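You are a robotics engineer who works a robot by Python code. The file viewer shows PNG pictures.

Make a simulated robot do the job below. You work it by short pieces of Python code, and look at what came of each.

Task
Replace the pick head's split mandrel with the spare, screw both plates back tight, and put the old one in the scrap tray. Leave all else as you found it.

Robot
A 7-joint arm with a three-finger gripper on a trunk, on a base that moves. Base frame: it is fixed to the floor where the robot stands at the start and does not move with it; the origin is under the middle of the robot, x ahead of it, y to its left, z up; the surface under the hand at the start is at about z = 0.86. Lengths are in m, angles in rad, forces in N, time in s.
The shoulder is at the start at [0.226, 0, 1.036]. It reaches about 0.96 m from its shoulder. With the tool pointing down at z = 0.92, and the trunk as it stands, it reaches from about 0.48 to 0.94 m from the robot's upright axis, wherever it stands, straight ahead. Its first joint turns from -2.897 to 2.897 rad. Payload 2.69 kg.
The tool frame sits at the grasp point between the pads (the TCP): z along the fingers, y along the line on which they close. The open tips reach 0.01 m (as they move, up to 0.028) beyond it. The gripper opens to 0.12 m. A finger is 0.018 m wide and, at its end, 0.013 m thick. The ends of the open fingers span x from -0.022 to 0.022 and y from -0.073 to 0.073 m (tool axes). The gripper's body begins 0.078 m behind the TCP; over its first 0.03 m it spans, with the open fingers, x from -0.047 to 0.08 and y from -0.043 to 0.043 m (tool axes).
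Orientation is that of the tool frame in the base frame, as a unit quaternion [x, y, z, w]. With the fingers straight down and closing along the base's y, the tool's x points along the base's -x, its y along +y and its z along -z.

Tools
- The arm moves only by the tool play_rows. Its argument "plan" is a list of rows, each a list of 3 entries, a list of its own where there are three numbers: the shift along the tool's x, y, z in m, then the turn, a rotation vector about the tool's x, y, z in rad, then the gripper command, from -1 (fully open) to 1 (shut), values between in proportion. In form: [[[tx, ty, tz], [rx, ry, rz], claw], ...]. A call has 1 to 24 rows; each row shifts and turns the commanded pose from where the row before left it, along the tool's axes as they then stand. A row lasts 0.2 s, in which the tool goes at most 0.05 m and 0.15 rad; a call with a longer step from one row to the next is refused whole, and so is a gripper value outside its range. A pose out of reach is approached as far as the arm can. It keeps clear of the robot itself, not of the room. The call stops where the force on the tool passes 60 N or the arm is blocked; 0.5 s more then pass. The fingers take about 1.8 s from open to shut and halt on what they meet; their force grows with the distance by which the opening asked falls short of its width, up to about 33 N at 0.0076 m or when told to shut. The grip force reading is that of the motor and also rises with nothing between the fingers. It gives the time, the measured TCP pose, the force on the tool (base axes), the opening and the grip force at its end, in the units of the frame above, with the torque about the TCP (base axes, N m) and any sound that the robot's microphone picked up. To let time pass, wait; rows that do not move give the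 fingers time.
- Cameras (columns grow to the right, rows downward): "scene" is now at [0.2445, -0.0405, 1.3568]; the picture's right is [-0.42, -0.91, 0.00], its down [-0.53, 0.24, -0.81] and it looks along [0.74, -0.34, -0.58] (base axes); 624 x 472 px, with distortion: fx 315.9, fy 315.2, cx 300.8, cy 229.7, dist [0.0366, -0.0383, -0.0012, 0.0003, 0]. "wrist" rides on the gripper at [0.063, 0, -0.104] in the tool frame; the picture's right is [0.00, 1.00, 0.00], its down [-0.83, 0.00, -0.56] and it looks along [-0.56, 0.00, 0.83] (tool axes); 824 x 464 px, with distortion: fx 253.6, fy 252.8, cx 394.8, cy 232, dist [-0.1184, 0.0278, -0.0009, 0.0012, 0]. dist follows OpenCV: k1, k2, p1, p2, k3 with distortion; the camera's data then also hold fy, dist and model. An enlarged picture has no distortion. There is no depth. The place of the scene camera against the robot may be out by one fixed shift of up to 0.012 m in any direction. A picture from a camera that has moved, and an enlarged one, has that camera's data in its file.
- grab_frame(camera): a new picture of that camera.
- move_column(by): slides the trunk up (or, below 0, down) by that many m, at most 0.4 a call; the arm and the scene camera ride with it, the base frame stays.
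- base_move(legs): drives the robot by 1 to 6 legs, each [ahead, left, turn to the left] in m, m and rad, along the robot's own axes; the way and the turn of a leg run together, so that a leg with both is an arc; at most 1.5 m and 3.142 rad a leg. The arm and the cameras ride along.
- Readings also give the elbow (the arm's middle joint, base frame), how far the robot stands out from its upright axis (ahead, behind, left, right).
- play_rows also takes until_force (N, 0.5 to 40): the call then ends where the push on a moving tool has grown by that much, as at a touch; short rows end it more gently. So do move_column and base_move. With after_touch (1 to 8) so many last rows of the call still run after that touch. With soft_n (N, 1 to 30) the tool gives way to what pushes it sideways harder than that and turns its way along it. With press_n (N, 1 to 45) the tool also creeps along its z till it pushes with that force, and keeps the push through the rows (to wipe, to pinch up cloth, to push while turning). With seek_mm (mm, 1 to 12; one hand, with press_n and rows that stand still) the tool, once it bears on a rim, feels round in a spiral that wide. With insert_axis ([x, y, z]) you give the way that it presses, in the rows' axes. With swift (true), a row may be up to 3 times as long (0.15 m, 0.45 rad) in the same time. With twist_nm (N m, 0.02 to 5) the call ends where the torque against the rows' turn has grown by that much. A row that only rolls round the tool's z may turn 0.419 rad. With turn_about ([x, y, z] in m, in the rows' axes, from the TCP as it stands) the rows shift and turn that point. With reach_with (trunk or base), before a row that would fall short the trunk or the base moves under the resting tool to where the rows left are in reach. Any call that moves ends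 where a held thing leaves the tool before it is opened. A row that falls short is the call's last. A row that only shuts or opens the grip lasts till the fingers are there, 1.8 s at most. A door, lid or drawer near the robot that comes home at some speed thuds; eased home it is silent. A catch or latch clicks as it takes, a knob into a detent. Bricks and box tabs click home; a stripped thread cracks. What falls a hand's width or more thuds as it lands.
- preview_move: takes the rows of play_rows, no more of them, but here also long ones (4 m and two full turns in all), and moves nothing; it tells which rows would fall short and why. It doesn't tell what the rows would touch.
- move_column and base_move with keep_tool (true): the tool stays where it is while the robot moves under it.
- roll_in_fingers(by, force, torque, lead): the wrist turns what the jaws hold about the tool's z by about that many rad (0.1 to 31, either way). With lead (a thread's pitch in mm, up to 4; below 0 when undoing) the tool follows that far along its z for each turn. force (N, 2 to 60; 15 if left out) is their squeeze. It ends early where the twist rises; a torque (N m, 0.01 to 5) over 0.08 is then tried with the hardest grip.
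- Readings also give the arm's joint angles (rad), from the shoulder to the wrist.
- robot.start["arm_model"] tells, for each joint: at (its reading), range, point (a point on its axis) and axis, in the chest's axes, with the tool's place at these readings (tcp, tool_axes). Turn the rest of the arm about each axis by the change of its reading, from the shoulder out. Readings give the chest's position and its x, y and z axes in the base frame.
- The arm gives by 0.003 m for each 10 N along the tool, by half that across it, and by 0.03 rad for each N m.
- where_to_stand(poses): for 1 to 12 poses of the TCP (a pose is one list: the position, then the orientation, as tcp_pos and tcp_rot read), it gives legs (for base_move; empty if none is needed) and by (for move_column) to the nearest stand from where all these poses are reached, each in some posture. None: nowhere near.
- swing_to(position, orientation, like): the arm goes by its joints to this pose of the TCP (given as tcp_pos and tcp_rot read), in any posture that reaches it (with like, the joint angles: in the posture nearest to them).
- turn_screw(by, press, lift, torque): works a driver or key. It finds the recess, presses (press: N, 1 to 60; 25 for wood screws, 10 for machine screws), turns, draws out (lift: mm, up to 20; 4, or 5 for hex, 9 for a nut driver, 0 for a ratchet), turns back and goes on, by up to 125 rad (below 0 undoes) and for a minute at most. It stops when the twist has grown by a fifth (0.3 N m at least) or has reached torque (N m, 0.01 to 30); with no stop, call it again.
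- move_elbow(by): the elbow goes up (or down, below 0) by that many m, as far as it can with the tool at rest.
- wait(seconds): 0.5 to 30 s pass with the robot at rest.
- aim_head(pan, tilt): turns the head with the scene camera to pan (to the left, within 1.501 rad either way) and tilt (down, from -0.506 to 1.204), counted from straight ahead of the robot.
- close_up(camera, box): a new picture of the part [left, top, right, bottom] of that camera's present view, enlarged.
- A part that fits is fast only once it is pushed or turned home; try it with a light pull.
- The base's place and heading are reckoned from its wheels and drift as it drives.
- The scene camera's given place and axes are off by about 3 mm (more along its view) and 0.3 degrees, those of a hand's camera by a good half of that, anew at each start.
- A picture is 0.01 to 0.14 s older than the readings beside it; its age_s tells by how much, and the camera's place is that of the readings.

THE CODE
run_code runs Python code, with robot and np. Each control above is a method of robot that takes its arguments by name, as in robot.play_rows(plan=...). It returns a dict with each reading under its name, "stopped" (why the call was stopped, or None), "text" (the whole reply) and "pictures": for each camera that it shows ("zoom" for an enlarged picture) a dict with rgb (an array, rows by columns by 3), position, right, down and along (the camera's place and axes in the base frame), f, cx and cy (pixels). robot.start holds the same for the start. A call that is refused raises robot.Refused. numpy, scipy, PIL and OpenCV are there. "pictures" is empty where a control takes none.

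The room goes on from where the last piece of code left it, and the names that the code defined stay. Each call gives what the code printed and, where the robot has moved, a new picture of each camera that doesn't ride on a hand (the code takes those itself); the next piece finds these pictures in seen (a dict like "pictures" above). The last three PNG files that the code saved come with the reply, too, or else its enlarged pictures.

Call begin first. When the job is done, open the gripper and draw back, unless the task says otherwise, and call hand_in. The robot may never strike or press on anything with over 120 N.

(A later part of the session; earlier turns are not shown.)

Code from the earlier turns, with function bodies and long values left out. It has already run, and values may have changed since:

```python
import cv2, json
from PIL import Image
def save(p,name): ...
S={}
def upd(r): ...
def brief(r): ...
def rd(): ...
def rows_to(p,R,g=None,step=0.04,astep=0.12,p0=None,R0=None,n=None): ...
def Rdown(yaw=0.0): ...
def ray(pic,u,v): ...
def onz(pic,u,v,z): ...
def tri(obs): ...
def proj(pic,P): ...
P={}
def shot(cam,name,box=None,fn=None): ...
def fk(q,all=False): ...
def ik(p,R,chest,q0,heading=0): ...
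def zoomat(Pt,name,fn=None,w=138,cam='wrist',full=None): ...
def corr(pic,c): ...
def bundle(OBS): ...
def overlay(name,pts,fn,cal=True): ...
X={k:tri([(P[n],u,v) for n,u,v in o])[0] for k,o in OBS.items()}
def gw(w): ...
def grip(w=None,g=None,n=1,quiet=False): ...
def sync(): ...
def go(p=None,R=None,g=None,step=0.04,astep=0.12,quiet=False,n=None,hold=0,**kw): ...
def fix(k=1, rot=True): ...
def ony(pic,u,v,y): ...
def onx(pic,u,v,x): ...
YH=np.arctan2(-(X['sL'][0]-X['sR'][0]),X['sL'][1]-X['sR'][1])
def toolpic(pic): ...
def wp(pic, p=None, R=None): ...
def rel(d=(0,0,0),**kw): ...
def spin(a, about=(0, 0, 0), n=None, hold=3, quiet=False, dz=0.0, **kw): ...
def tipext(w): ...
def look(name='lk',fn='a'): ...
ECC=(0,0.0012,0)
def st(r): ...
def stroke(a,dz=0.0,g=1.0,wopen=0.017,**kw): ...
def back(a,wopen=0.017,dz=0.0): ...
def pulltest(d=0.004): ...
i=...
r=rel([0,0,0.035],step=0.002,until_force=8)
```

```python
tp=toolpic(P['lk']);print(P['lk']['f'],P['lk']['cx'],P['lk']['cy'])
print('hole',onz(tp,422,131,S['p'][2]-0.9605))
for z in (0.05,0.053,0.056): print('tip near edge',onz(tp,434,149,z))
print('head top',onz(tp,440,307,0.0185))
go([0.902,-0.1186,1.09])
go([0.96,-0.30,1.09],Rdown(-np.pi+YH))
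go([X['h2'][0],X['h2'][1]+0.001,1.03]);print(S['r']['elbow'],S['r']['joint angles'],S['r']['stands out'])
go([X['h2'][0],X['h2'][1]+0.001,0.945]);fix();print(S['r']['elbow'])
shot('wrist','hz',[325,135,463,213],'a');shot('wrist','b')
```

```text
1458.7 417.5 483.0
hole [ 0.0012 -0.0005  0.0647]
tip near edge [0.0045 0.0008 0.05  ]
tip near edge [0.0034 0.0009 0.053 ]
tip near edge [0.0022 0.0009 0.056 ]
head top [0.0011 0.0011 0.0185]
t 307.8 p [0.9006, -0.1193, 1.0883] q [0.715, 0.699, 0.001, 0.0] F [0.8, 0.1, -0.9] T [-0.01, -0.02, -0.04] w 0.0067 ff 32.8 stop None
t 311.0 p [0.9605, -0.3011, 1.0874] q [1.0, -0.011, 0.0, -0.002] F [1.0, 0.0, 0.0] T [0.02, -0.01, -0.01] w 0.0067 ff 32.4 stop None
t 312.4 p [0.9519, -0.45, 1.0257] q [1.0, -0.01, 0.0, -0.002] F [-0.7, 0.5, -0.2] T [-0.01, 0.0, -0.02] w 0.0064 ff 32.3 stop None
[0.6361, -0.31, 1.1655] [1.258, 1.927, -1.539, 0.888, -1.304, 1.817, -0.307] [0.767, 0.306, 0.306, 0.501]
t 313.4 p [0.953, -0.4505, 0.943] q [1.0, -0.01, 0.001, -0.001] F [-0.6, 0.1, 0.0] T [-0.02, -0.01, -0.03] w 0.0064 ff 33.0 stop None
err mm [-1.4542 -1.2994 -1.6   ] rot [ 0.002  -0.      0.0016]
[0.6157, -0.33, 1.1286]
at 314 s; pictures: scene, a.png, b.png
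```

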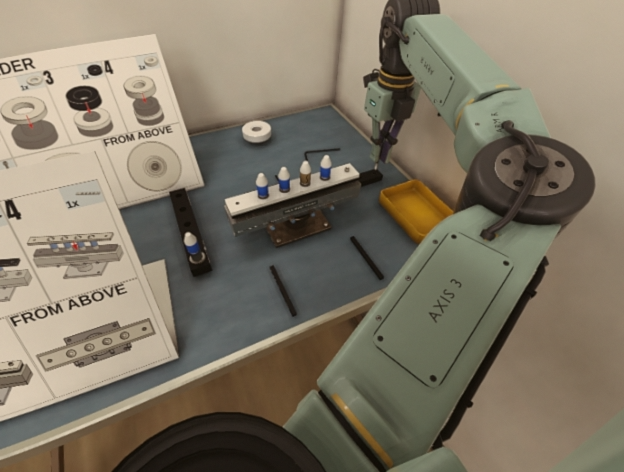

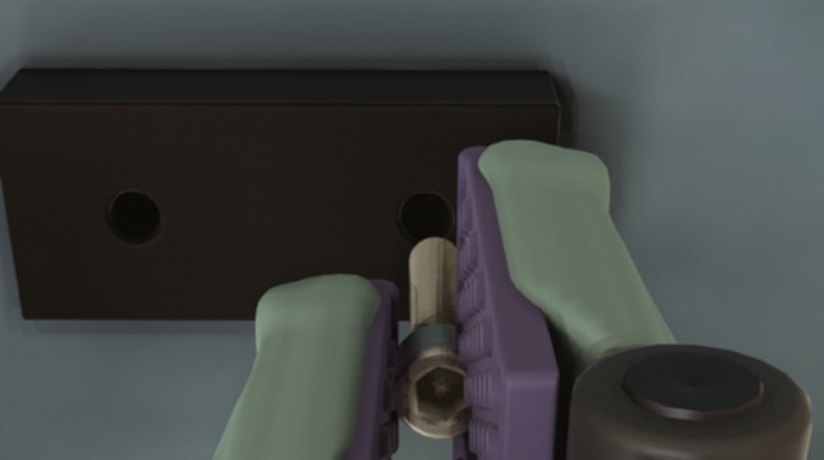

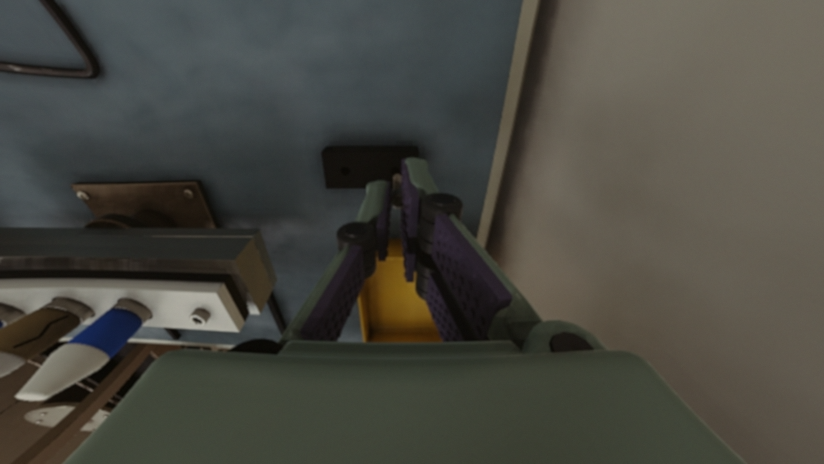

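```python
TIP=np.array([0.0004,0.0009,0.0545])
def offs(name,u,v,z,tip):
    h=onz(toolpic(P[name]),u,v,S['p'][2]-z); d=S['R'].apply([h[0]-tip[0],h[1]-tip[1],0]);print('target in tool',h,'move',d,'world',S['p']+S['R'].apply(h));d[2]=0;return d
d=offs('hz',425,218,0.877,TIP)
rel(d+[0,0,0.934-S['p'][2]],step=0.004,hold=2)
shot('wrist','hz',[355,150,433,194],'a');shot('scene','b',[340,135,410,195])
```

```text
target in tool [ 0.0008 -0.0001  0.0664] move [0.0004 0.001  0.    ] world [ 0.9516 -0.4514  0.877 ]
t 315.0 p [0.9514, -0.4491, 0.9334] q [1.0, -0.01, 0.0, -0.001] F [0.2, 0.1, 0.7] T [0.01, 0.02, -0.01] w 0.0064 ff 32.8 stop None
at 315 s; pictures: scene, a.png, b.png
```

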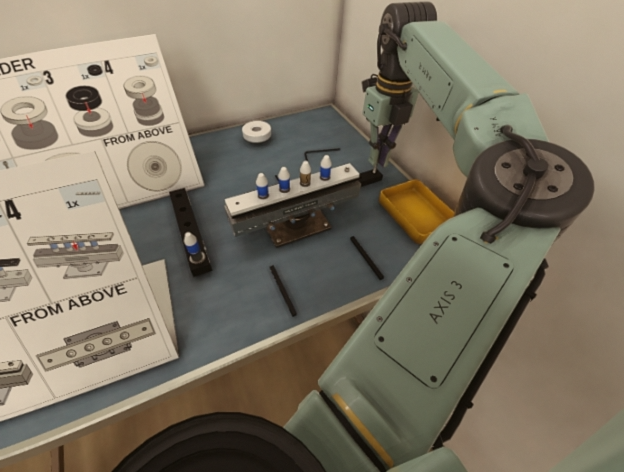

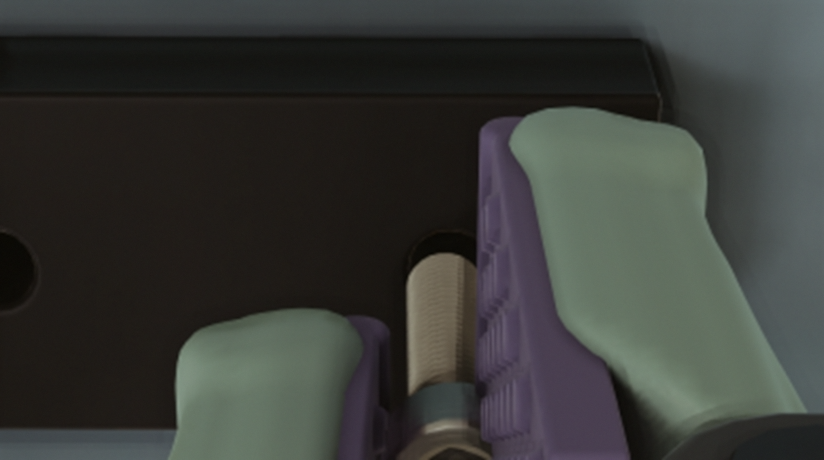

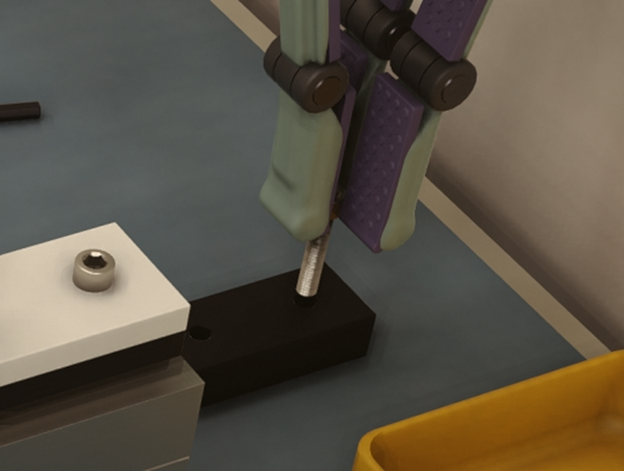

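```python
d=offs('hz',447,271,0.877,TIP)
r=rel([0,-0.0002,-0.022],step=0.001,until_force=3)
shot('wrist','hz',[355,150,433,194],'a');shot('scene','b',[340,135,410,195])
```

```text
target in tool [0.0007 0.0012 0.0564] move [ 0.0003 -0.0003 -0.    ] world [ 0.9521 -0.4502  0.877 ]
t 320.0 p [0.9507, -0.4502, 0.9155] q [1.0, -0.01, 0.0, -0.001] F [-0.4, -0.3, 0.6] T [0.01, 0.03, 0.02] w 0.0064 ff 32.9 stop stopped in row 22: the force on the tool changed by as much as was asked; the commanded pose now lies on the row's line, as far along as the tool got
at 320 s; pictures: scene, a.png, b.png
```

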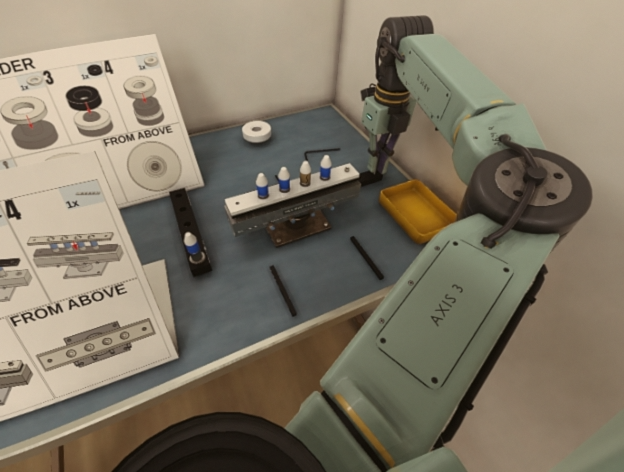

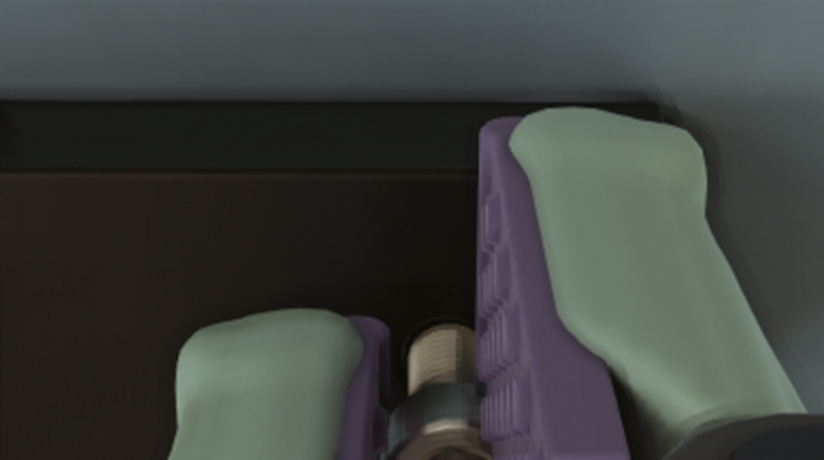

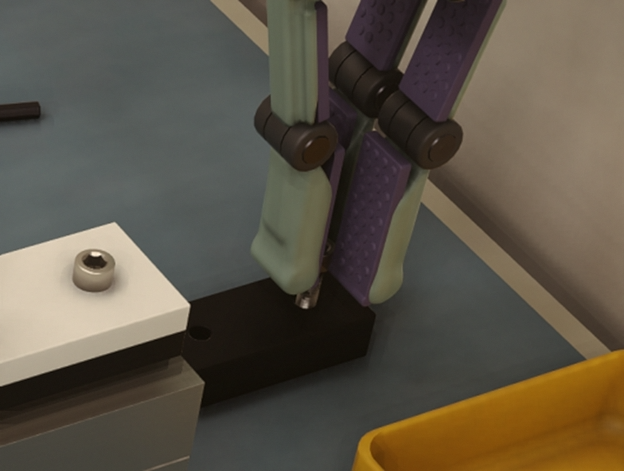

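```python
H2=S['p'].copy()
grip(0.02)
rel([0,0,0.03],step=0.01)
look('h2held','a');print(S['p'])
rel([0,0,0.12]);
Rn=Rdown(-np.pi+YH)
SR=np.array([0.8992,-0.3358,0.966])
go([SR[0],SR[1]+0.0012,1.06],Rn)
go([SR[0],SR[1]+0.0012,0.998],Rn,hold=2)
look('lk','b');print(S['r']['elbow'])
```

```text
t 320.6 p [0.951, -0.4506, 0.9162] q [1.0, -0.01, 0.0, -0.002] F [0.5, -0.7, 0.3] T [0.03, 0.03, -0.01] w 0.0201 ff 0.1 stop None
t 321.8 p [0.9514, -0.4504, 0.9487] q [1.0, -0.01, 0.001, -0.002] F [-0.5, -0.4, -0.2] T [-0.01, -0.02, 0.01] w 0.0201 ff 0.0 stop None
[ 0.9514 -0.4504  0.9487]
t 323.1 p [0.9508, -0.4493, 1.0671] q [1.0, -0.01, 0.001, -0.002] F [-0.1, -0.6, 0.9] T [0.02, -0.03, -0.01] w 0.0201 ff 0.1 stop None
t 324.4 p [0.9008, -0.3315, 1.0591] q [1.0, -0.01, 0.0, 0.0] F [-0.6, 0.2, 0.1] T [-0.02, 0.01, 0.03] w 0.0201 ff 0.0 stop None
t 325.2 p [0.9013, -0.3322, 0.9977] q [1.0, -0.01, -0.001, -0.001] F [-0.7, -0.1, 0.4] T [-0.02, 0.02, -0.03] w 0.0201 ff 0.1 stop None
[0.5468, -0.339, 1.1556]
at 325 s; pictures: scene, a.png, b.png
```

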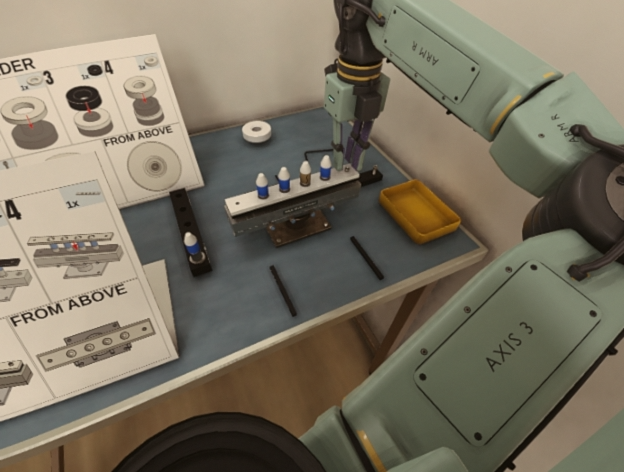

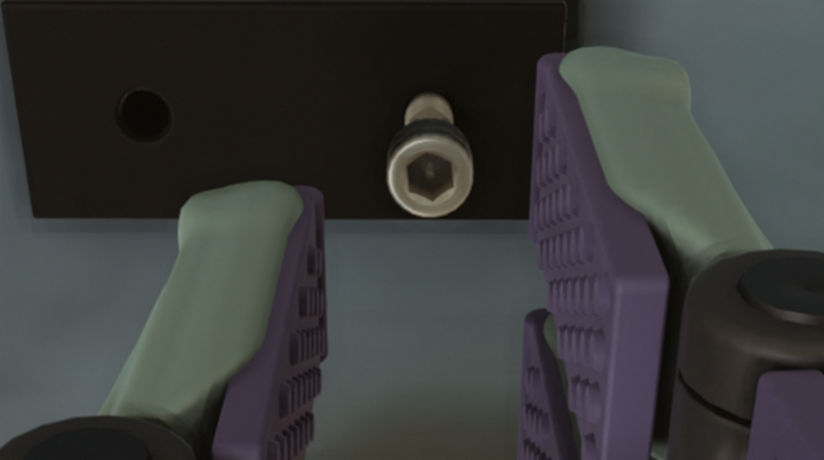

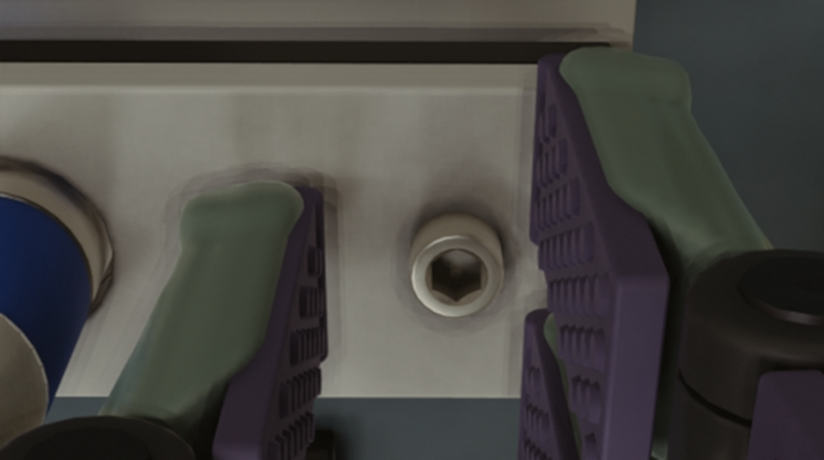

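```python
GP=np.array([0.0005,0.0011])
d=offs('lk',457,276,0.9662,GP)
grip(0.017,quiet=True)
rel(d+[0,0,-0.005],hold=2)
r=rel([0,0,-0.009],step=0.0005,until_force=3)
look('sR0','a')
```

```text
target in tool [-0.0019  0.003   0.0315] move [-0.0025 -0.0019  0.    ] world [ 0.8992 -0.3351  0.9662]
t 326.6 p [0.8983, -0.3342, 0.9932] q [1.0, -0.01, -0.001, -0.001] F [0.2, 0.2, 0.0] T [0.02, 0.01, 0.02] w 0.0167 ff 0.1 stop None
t 330.1 p [0.8976, -0.3354, 0.9885] q [1.0, -0.01, -0.001, -0.001] F [0.0, -0.2, -0.1] T [0.01, 0.01, -0.02] w 0.0167 ff 0.0 stop stopped in row 15: the force on the tool changed by as much as was asked; the commanded pose now lies on the row's line, as far along as the tool got
at 330 s; pictures: scene, a.png
```

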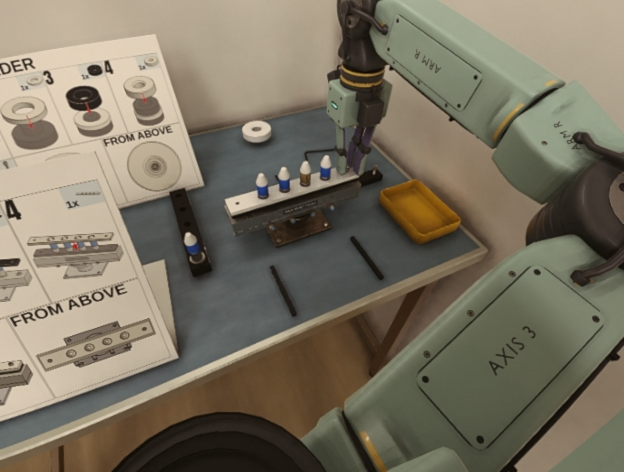

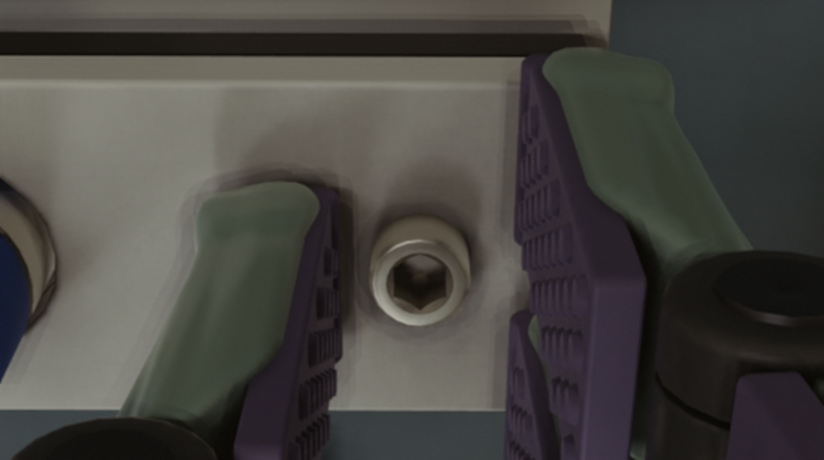

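```python
d=offs('sR0',420,284,0.9662,GP)
rel(d+[0,0,0.0006],hold=2)
look('sR0','a')
grip(g=1.0,n=2)
def tq(n=6):
    T=[];F=[]
    for i in range(n):
        r=upd(robot.play_rows(plan=[[[0,0,0],[0,0,0],S['g']]]));T.append(r['wrist_torque']);F.append(r['contact_force'])
    return np.mean(F,0),np.mean(T,0)
print(tq())
for i in range(12):
    r=spin(-0.012,about=ECC,n=1,hold=0,quiet=True);F,T=tq(4)
    print(i,'yaw %.4f'%S['R'].as_euler('zyx')[0],r['joint angles'][6],F,T)
look('sR1','b')
```

```text
target in tool [ 0.0017 -0.0008  0.0223] move [0.0012 0.0018 0.    ] world [ 0.8992 -0.3346  0.9662]
t 330.7 p [0.9006, -0.3344, 0.9892] q [1.0, -0.01, -0.001, -0.001] F [-0.8, -0.2, -0.3] T [0.01, 0.01, 0.01] w 0.0167 ff 0.0 stop None
t 332.1 p [0.8982, -0.3331, 0.989] q [1.0, -0.009, -0.001, -0.002] F [-2.5, 3.2, 0.4] T [0.01, 0.05, 0.02] w 0.0052 ff 31.5 stop None
(array([-1.5667,  3.4167,  0.1   ]), array([ 0.035 ,  0.065 , -0.0067]))
0 yaw 0.0060 0.119 [ 0.3   2.05 -0.15] [0.0475 0.0175 0.005 ]
1 yaw -0.0060 0.108 [ 1.25   2.9   -0.125] [ 0.02    0.0075 -0.0125]
2 yaw -0.0120 0.099 [0.875 2.725 0.275] [ 0.0775 -0.0775  0.005 ]
3 yaw -0.0280 0.086 [ 1.275  2.275 -0.075] [0.02   0.02   0.0075]
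4 yaw -0.0360 0.077 [ 0.25   0.7   -0.275] [ 0.0125 -0.03   -0.0125]
5 yaw -0.0500 0.061 [-1.     1.075 -3.05 ] [ 0.01   -0.0275 -0.0025]
6 yaw -0.0640 0.051 [-1.225  0.7   -3.   ] [0.0125 0.005  0.0125]
7 yaw -0.0760 0.04 [-1.1    1.125 -2.925] [-0.0175  0.0325  0.0075]
8 yaw -0.0840 0.03 [-1.65  0.7  -2.6 ] [0.0125 0.0175 0.03  ]
9 yaw -0.1000 0.014 [-1.25   0.75  -3.725] [-0.0075  0.025   0.005 ]
10 yaw -0.1121 0.003 [-1.1   0.75 -3.05] [0.025  0.0125 0.0175]
11 yaw -0.1201 -0.005 [-1.825  0.625 -3.075] [-0.0125  0.025   0.0125]
at 354 s; pictures: scene, a.png, b.png
```

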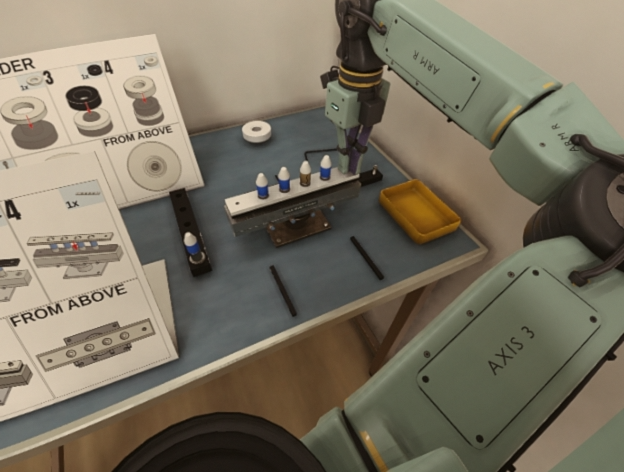

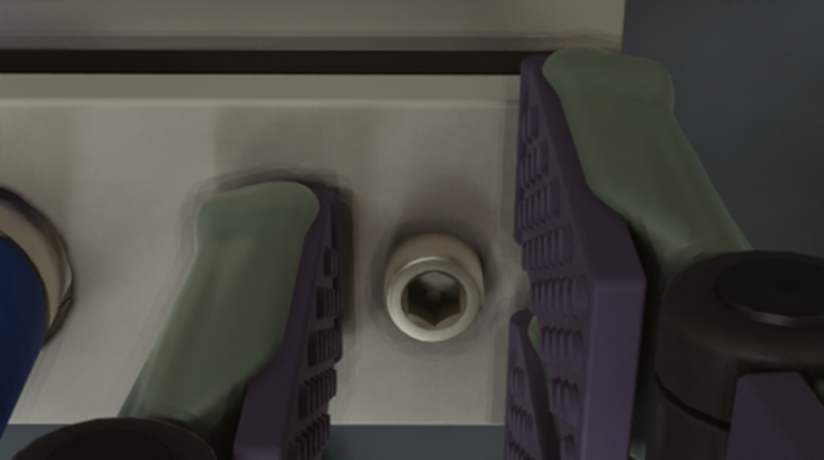

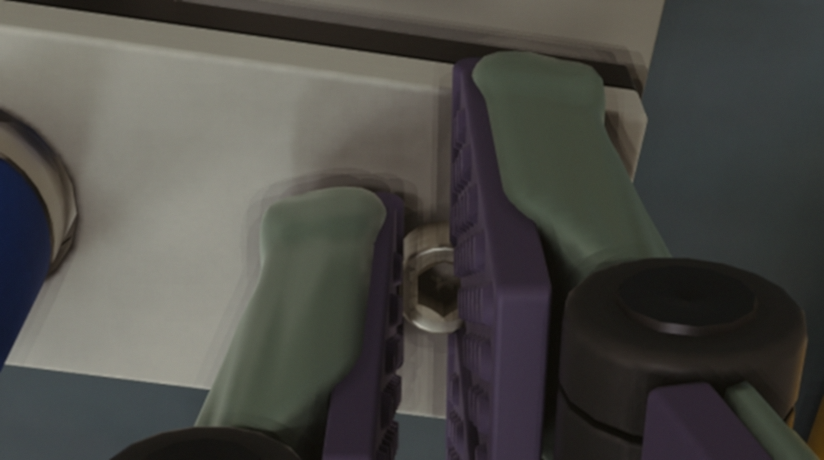

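```python
grip(0.017,quiet=True)
spin(1.57+0.144,about=ECC,n=12,hold=0,quiet=True)
for i in range(16):
    stroke(-3.14,dz=-0.0005)
    if i>=8:
        F,dz=pulltest()
        if F>-2.5 and dz>0.002: print('free?');break
    r=back(3.14,dz=0.0003)
    if S['r']['elbow'][2]<1.08: print('elbow low',S['r']['elbow']);break
print(i,S['r']['joint angles'],S['r']['elbow'])
look();shot('scene','b',[315,140,385,200])
```

```text
shut: z 0.9886 F [2.4, -1.9, 0.3] Tz -0.05 w 0.0058 | turned: z 0.9886 F [-0.8, 3.7, 2.3] Tz 0.02 w 0.0052 
 shut: z 0.9895 F [1.6, 0.4, -0.4] Tz 0.00 w 0.0054 | turned: z 0.9897 F [0.1, -0.6, 0.1] Tz -0.03 w 0.0054 
 shut: z 0.9905 F [-0.1, 2.7, 0.7] Tz -0.02 w 0.0053 | turned: z 0.9895 F [-0.3, -0.2, -0.5] Tz 0.01 w 0.0053 
 shut: z 0.9900 F [2.4, -0.8, -0.1] Tz 0.00 w 0.0051 | turned: z 0.9898 F [0.4, -0.3, 0.3] Tz -0.06 w 0.0051 
 shut: z 0.9892 F [2.9, -0.7, 2.3] Tz -0.01 w 0.0055 | turned: z 0.9922 F [-2.4, 0.7, 2.5] Tz 0.00 w 0.0055 
 shut: z 0.9896 F [-0.3, 0.6, 0.1] Tz 0.01 w 0.0053 | turned: z 0.9912 F [-1.5, 1.9, 1.5] Tz 0.02 w 0.0053 
 shut: z 0.9898 F [3.0, -0.8, 0.2] Tz -0.04 w 0.0050 | turned: z 0.9899 F [-3.1, 2.9, 0.6] Tz -0.05 w 0.0050 
 shut: z 0.9894 F [0.4, 0.8, -0.2] Tz 0.01 w 0.0069 | turned: z 0.9890 F [-3.3, 2.3, -0.2] Tz -0.02 w 0.0059 
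 shut: z 0.9896 F [0.0, -1.8, 0.1] Tz 0.02 w 0.0059 | turned: z 0.9894 F [-1.0, -1.8, 0.3] Tz -0.01 w 0.0059 
  pull: dz 0.0000 F [-1.89, 0.85, -10.93]
 shut: z 0.9885 F [-2.2, 1.0, 0.1] Tz 0.01 w 0.0067 | turned: z 0.9893 F [-4.0, 1.1, -0.1] Tz 0.01 w 0.0067 
  pull: dz 0.0000 F [-3.6, 1.41, -6.04]
 shut: z 0.9890 F [-0.6, 0.2, -0.6] Tz 0.00 w 0.0067 | turned: z 0.9899 F [0.0, 1.0, -0.6] Tz -0.02 w 0.0067 
  pull: dz 0.0032 F [0.03, 0.16, 0.22]
free?
10 [1.536, 1.859, -1.365, 1.585, -1.276, 1.759, -1.44] [0.5437, -0.3399, 1.145]
at 487 s; pictures: scene, a.png, b.png
```

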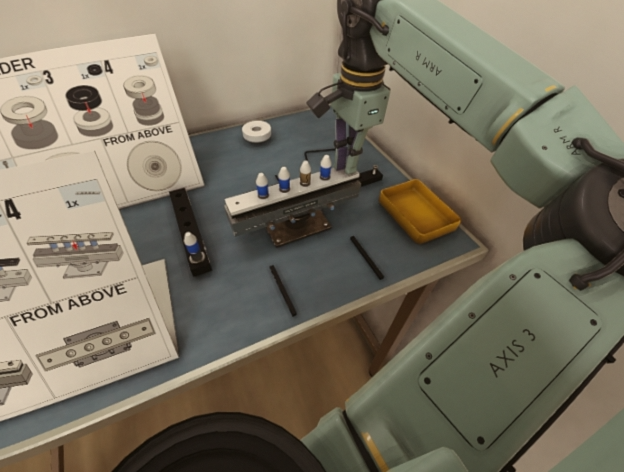

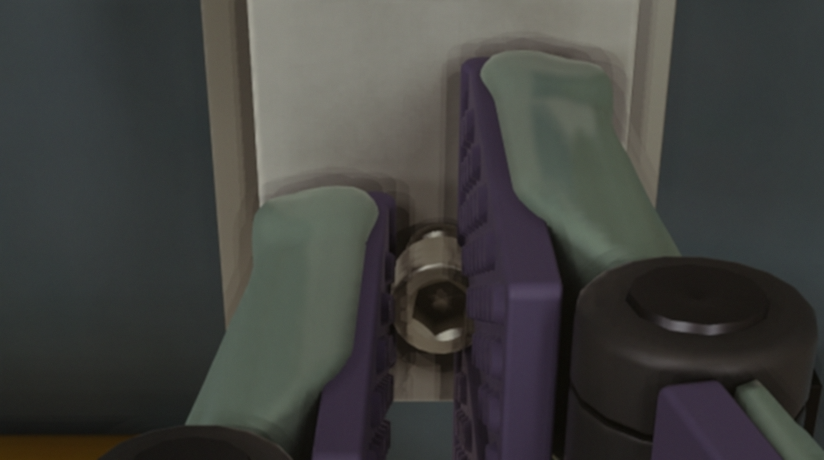

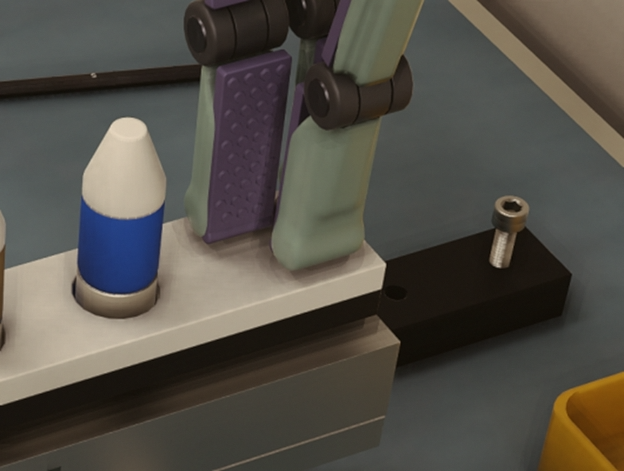

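```python
r=rel([0,0,0.04],step=0.002,until_force=8)
assert not r['stopped']
rel([0,0,0.02])
go([0.9524,-0.4143,1.04],Rn)
go([0.9524,-0.4143,0.944],Rn,hold=2)
shot('wrist','hz',[355,150,433,194],'a');shot('scene','b',[340,135,410,195])
```

```text
t 491.8 p [0.8986, -0.3362, 1.0293] q [0.714, 0.7, 0.002, 0.001] F [-0.3, 0.3, 0.1] T [-0.01, -0.02, 0.0] w 0.0067 ff 32.5 stop None
t 492.5 p [0.8966, -0.3351, 1.0492] q [0.714, 0.7, 0.002, 0.001] F [0.9, 0.5, -0.1] T [-0.01, 0.06, 0.02] w 0.0067 ff 32.6 stop None
t 495.7 p [0.9515, -0.414, 1.0383] q [1.0, -0.008, 0.001, 0.001] F [0.2, 0.3, -0.9] T [-0.04, -0.03, -0.01] w 0.0067 ff 33.3 stop None
t 496.8 p [0.9518, -0.4151, 0.9448] q [1.0, -0.007, 0.002, 0.001] F [0.5, -0.2, 0.5] T [0.01, -0.06, -0.01] w 0.0067 ff 33.0 stop None
at 497 s; pictures: scene, a.png, b.png
```

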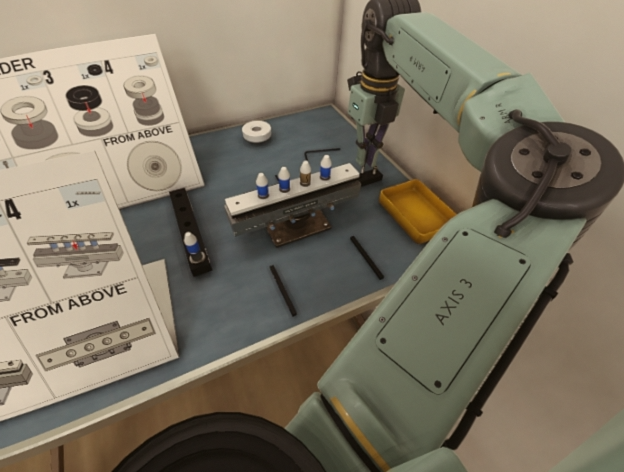

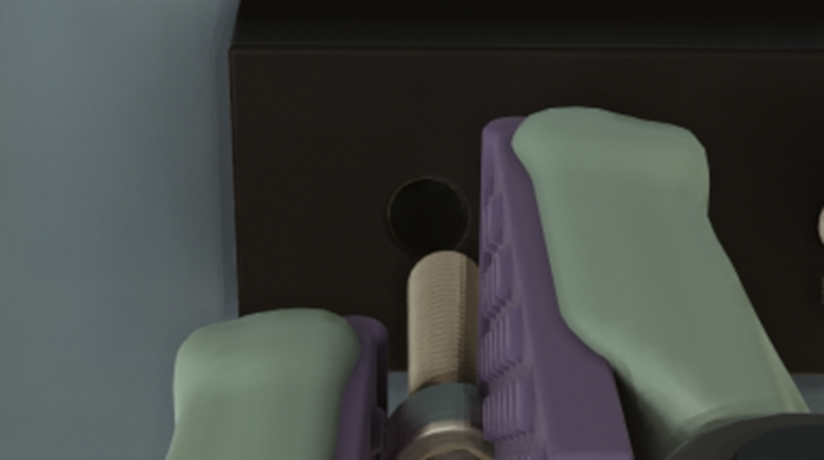

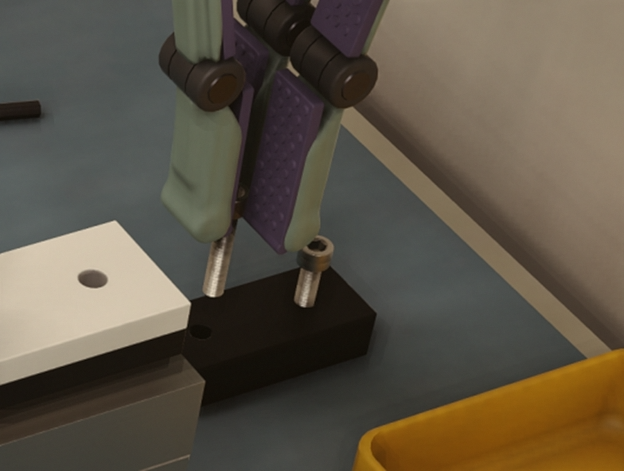

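```python
TIP=np.array([0.0005,0.0010,0.0545])
d=offs('hz',428,216,0.877,TIP)
rel(d+[0,0,0.934-S['p'][2]],step=0.003,hold=2)
shot('wrist','hz',[355,150,433,194],'a')
```

```text
target in tool [ 0.001  -0.0003  0.0678] move [ 0.0005  0.0012 -0.    ] world [ 0.953 -0.415  0.877]
t 498.0 p [0.9517, -0.4143, 0.9321] q [1.0, -0.007, 0.001, 0.0] F [0.6, 0.4, -0.5] T [0.01, 0.01, 0.05] w 0.0067 ff 32.6 stop None
at 498 s; pictures: scene, a.png
```

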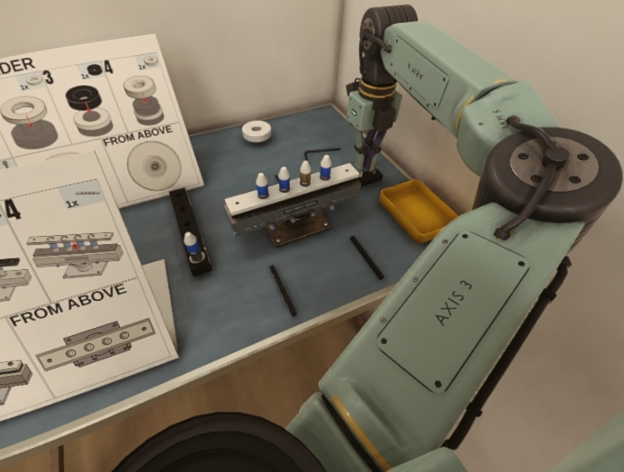

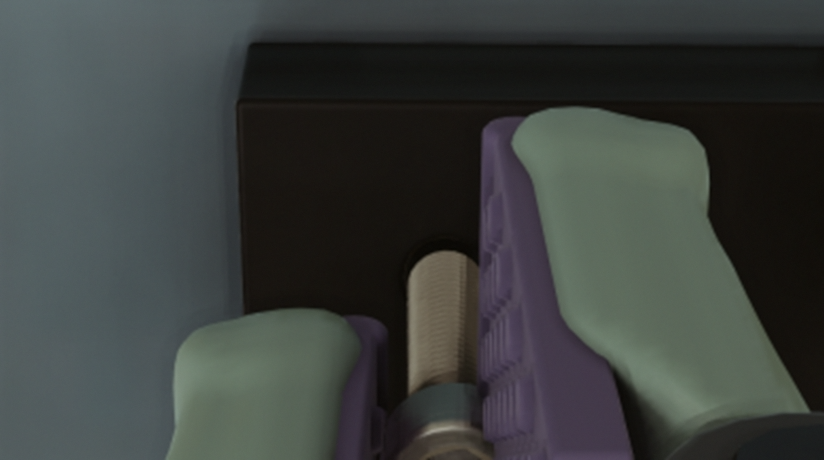

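```python
r=rel([0,0,-0.022],step=0.001,until_force=3)
if S['p'][2]<0.918:
    H1=S['p'].copy()
    grip(0.017)
    rel([0,0,0.03],step=0.01)
    shot('wrist','h1held',[345,150,483,228],'a');print(S['p'])
    rel([0,0,0.12])
shot('scene','b',[340,135,410,195])
```

```text
t 502.5 p [0.9527, -0.4142, 0.9138] q [1.0, -0.007, 0.001, 0.001] F [0.5, 0.4, -0.1] T [0.02, -0.02, -0.01] w 0.0067 ff 32.9 stop stopped in row 20: the force on the tool changed by as much as was asked; the commanded pose now lies on the row's line, as far along as the tool got
t 503.7 p [0.9534, -0.4139, 0.9164] q [1.0, -0.007, 0.001, 0.0] F [-0.1, 0.0, -0.1] T [0.01, 0.01, 0.02] w 0.0169 ff 0.0 stop None
t 504.9 p [0.953, -0.4149, 0.9459] q [1.0, -0.007, 0.001, 0.001] F [-0.2, 0.8, -0.2] T [0.02, 0.01, -0.01] w 0.0169 ff 0.0 stop None
[ 0.953  -0.4149  0.9459]
t 506.3 p [0.9541, -0.4119, 1.0674] q [1.0, -0.007, 0.001, 0.0] F [0.1, -0.2, 1.1] T [0.01, 0.02, -0.02] w 0.0169 ff 0.0 stop None
at 506 s; pictures: scene, a.png, b.png
```

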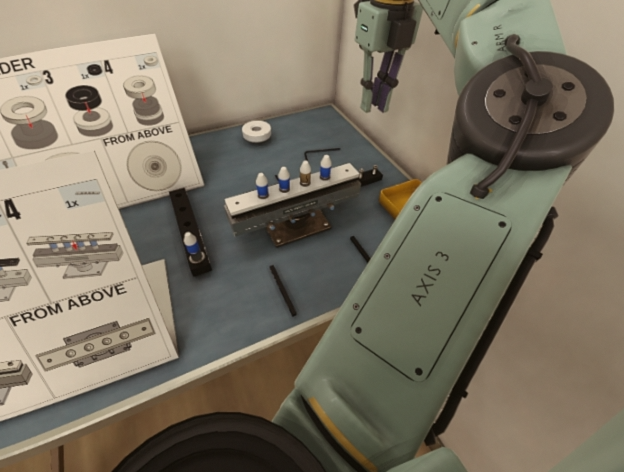

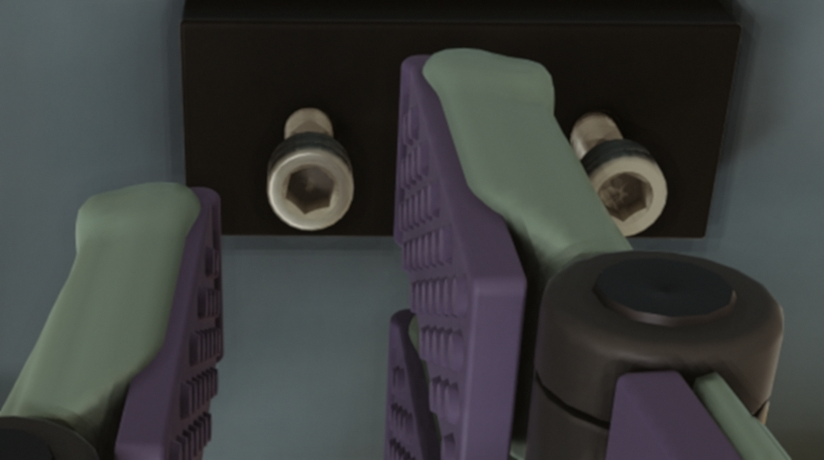

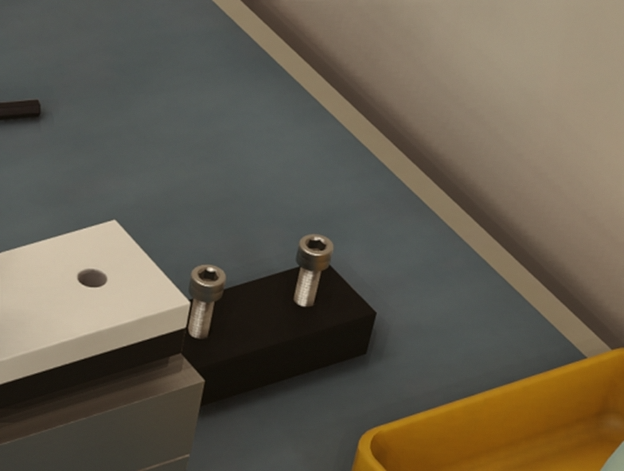

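```python
grip(0.056,quiet=True)
go([1.0,-0.30,1.06],Rn)
go([1.0,-0.30,1.0],Rn,hold=2)
f=shot('wrist','w8')
zoomat([0.917,-0.33,0.95],'side','a',full=f,w=100)
q=wp(P['side'])
PC=(X['FL']+X['BL']+X['FR']+X['BR'])/4;print(PC)
im=P['side']['rgb'].astype(np.uint8).copy()
for z in np.arange(0.936,0.963,0.004):
    u,v=proj(q,[0.9170,-0.325,z]);cv2.line(im,(int(u)-8,int(v)),(int(u)+8,int(v)),(255,0,0),1);cv2.putText(im,'%.3f'%z,(int(u)+10,int(v)+4),0,0.4,(255,255,0),1)
Image.fromarray(im).save('a.png')
```

```text
t 508.6 p [1.0004, -0.3003, 1.0617] q [1.0, -0.012, 0.001, 0.002] F [-0.7, 0.4, 0.3] T [-0.02, 0.0, -0.05] w 0.0562 ff 0.0 stop None
t 509.4 p [1.0009, -0.3013, 1.0014] q [1.0, -0.012, 0.001, 0.002] F [-0.2, 0.3, 0.9] T [0.03, -0.01, -0.02] w 0.0562 ff 0.0 stop None
[ 0.9009 -0.2279  0.9601]
at 509 s; pictures: scene, w8.png, a.png
```

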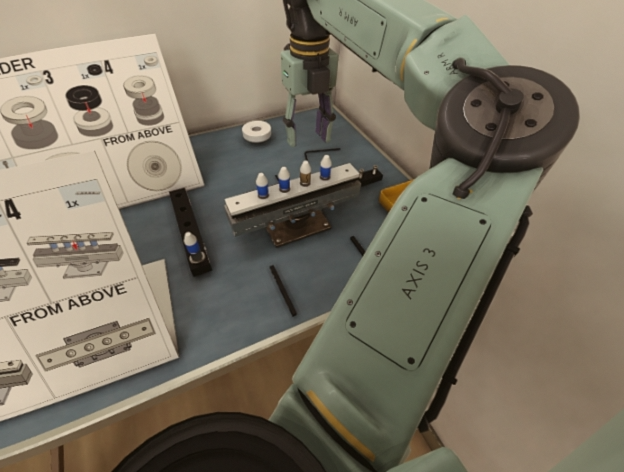

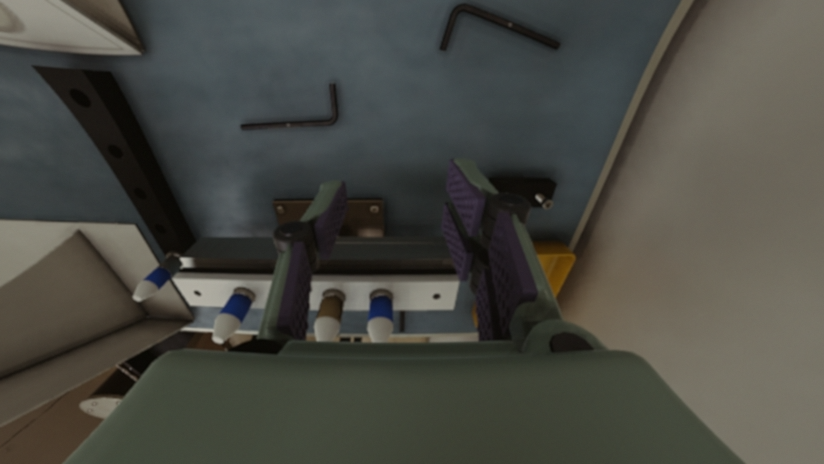

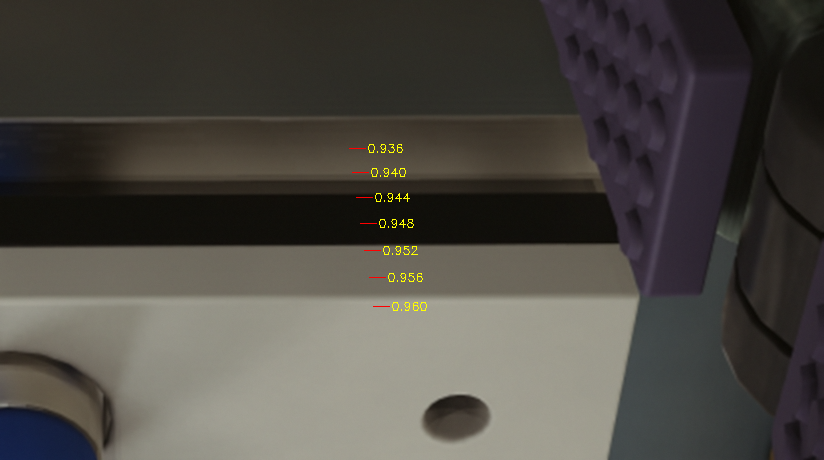

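```python
go([1.0,-0.30,1.07],Rn)
Rp=Rdown(-np.pi/2+YH)
go([PC[0],PC[1],1.06],Rp)
go([PC[0],PC[1],0.995],Rp,hold=2);fix()
f=shot('wrist','w9');shot('wrist','pl0',[300,60,490,230],'a');shot('scene','b',[215,130,375,250])
```

```text
t 510.3 p [1.0015, -0.3007, 1.0726] q [1.0, -0.012, 0.001, 0.002] F [0.5, 0.3, 0.4] T [0.0, 0.0, 0.0] w 0.0562 ff 0.0 stop None
t 513.4 p [0.9008, -0.2283, 1.0629] q [0.714, 0.7, 0.001, 0.001] F [-0.8, 0.5, -0.9] T [0.02, -0.03, 0.0] w 0.0562 ff 0.0 stop None
t 514.4 p [0.9036, -0.2257, 0.9983] q [0.715, 0.699, 0.0, 0.001] F [-0.9, -0.2, 0.4] T [0.01, 0.0, -0.02] w 0.0562 ff 0.2 stop None
err mm [ 0.5473 -1.7364  0.1   ] rot [ 0.      0.0028 -0.0042]
at 515 s; pictures: scene, w9.png, a.png, b.png
```

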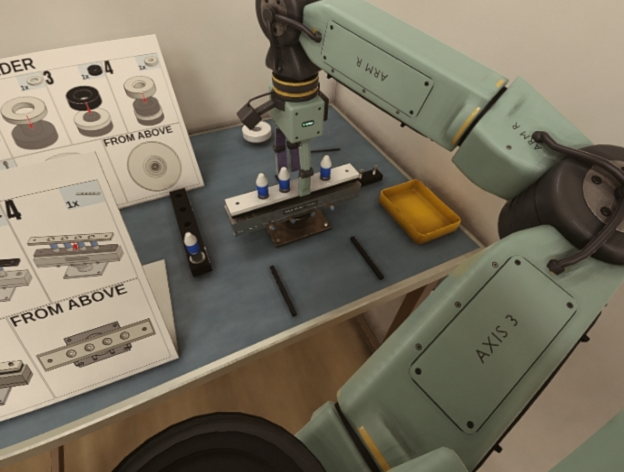

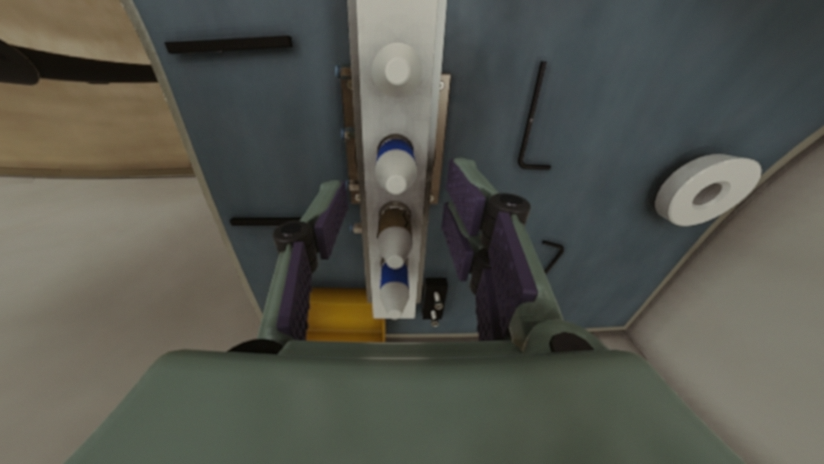

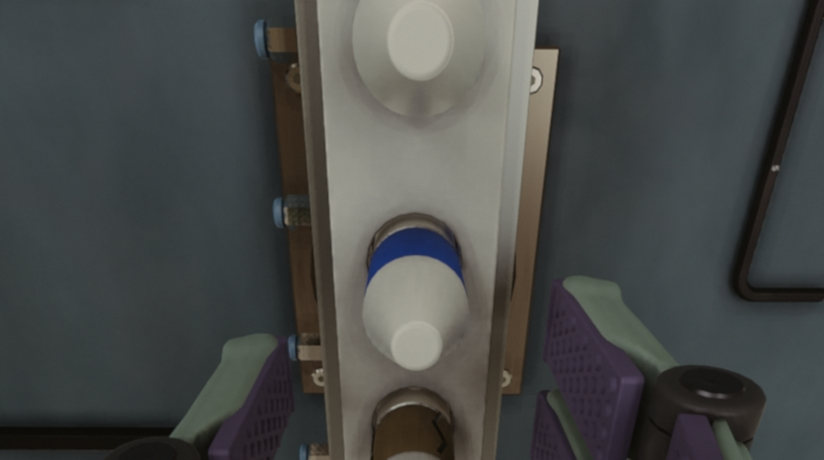

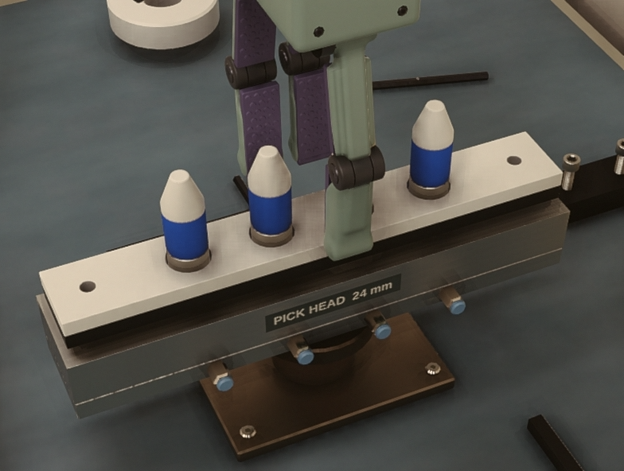

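```python
tp=toolpic(P['pl0']);zt=S['p'][2]-0.9605
a=[onz(tp,u,v,zt) for u,v in ((317,0),(517,0),(343,459),(484,459))];print(np.array(a))
print('m2,m1 tips',onz(tp,416,345,S['p'][2]-1.006),onz(tp,420,39,S['p'][2]-1.006))
grip(0.046,quiet=True)
rel([-0.0003,0.001,-0.02],step=0.005,hold=2)
r=rel([0,0,-0.012],step=0.0006,until_force=3)
shot('wrist','pl1',[325,60,463,138],'a');shot('scene','b',[250,160,330,220])
```

```text
[[ 0.0689 -0.0177  0.0346]
 [ 0.0689  0.0175  0.0346]
 [-0.0276 -0.019   0.0346]
 [-0.0276  0.0177  0.0346]]
m2,m1 tips [ 0.0235 -0.0004 -0.0109] [ 0.0633 -0.     -0.0109]
t 517.1 p [0.9001, -0.2287, 0.9739] q [0.712, 0.702, 0.001, -0.001] F [0.2, -0.4, 0.9] T [0.03, 0.0, -0.03] w 0.0461 ff 0.1 stop None
t 520.6 p [0.899, -0.2283, 0.9679] q [0.712, 0.702, 0.001, 0.0] F [0.5, 0.6, 0.9] T [0.01, -0.03, -0.06] w 0.0461 ff 0.1 stop stopped in row 15: the force on the tool changed by as much as was asked; the commanded pose now lies on the row's line, as far along as the tool got
at 521 s; pictures: scene, a.png, b.png
```

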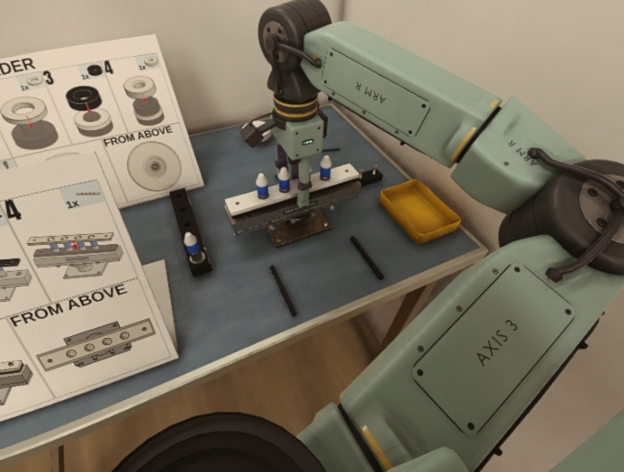

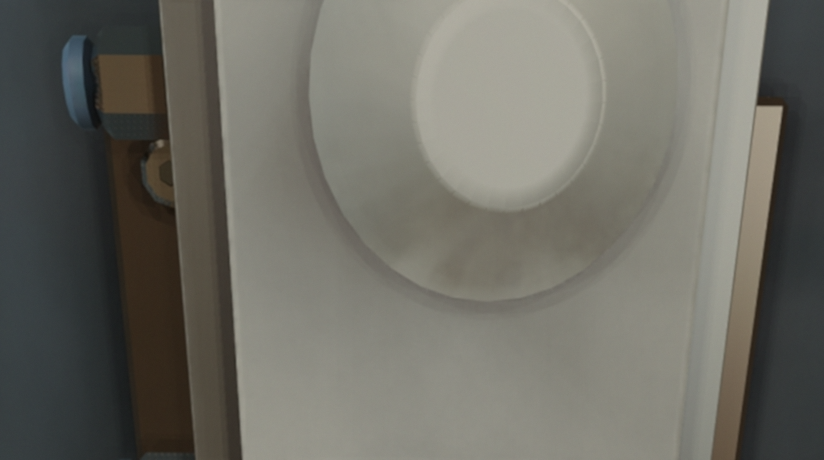

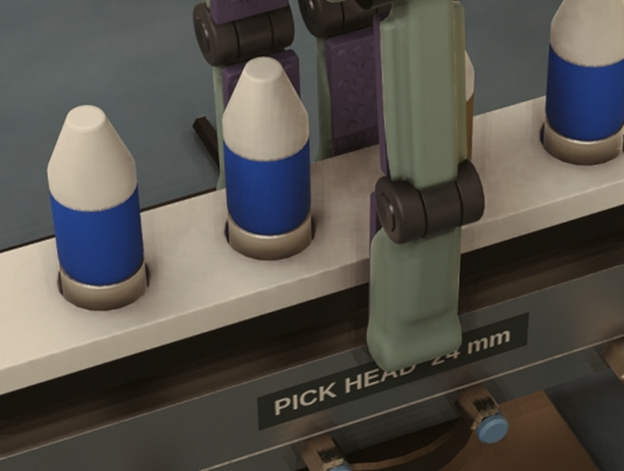

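```python
tp=toolpic(P['pl1']);zt=S['p'][2]-0.9605
a=np.array([onz(tp,u,v,zt) for u,v in ((214,0),(726,0),(243,459),(677,459))]);print(a)
rel([a[:,1].mean(),0,0.002],hold=2)
shot('wrist','pl1',[300,20,490,230],'a')
grip(0.038,n=2)
grip(g=1.0,n=2);print(tq(4))
shot('wrist','pl2',[300,20,490,230],'b');shot('scene','pls',[215,130,375,250],'c')
```

```text
[[ 0.0675 -0.0149  0.0074]
 [ 0.0675  0.02    0.0074]
 [ 0.0375 -0.0151  0.0074]
 [ 0.0375  0.0199  0.0074]]
t 521.9 p [0.9014, -0.2284, 0.9712] q [0.712, 0.702, 0.001, -0.001] F [-0.6, 0.1, -0.8] T [-0.02, 0.01, -0.01] w 0.0461 ff 0.1 stop None
t 522.7 p [0.9015, -0.2284, 0.9712] q [0.712, 0.702, 0.001, -0.001] F [0.5, -0.3, 0.0] T [0.0, 0.0, 0.0] w 0.0382 ff 0.0 stop None
t 523.7 p [0.9015, -0.2284, 0.9712] q [0.712, 0.702, 0.001, -0.001] F [1.1, -0.1, 0.2] T [-0.01, 0.04, 0.0] w 0.0361 ff 33.2 stop None
(array([-0.15 ,  0.475,  0.05 ]), array([-0.0125,  0.03  ,  0.0025]))
at 525 s; pictures: scene, a.png, b.png, c.png
```

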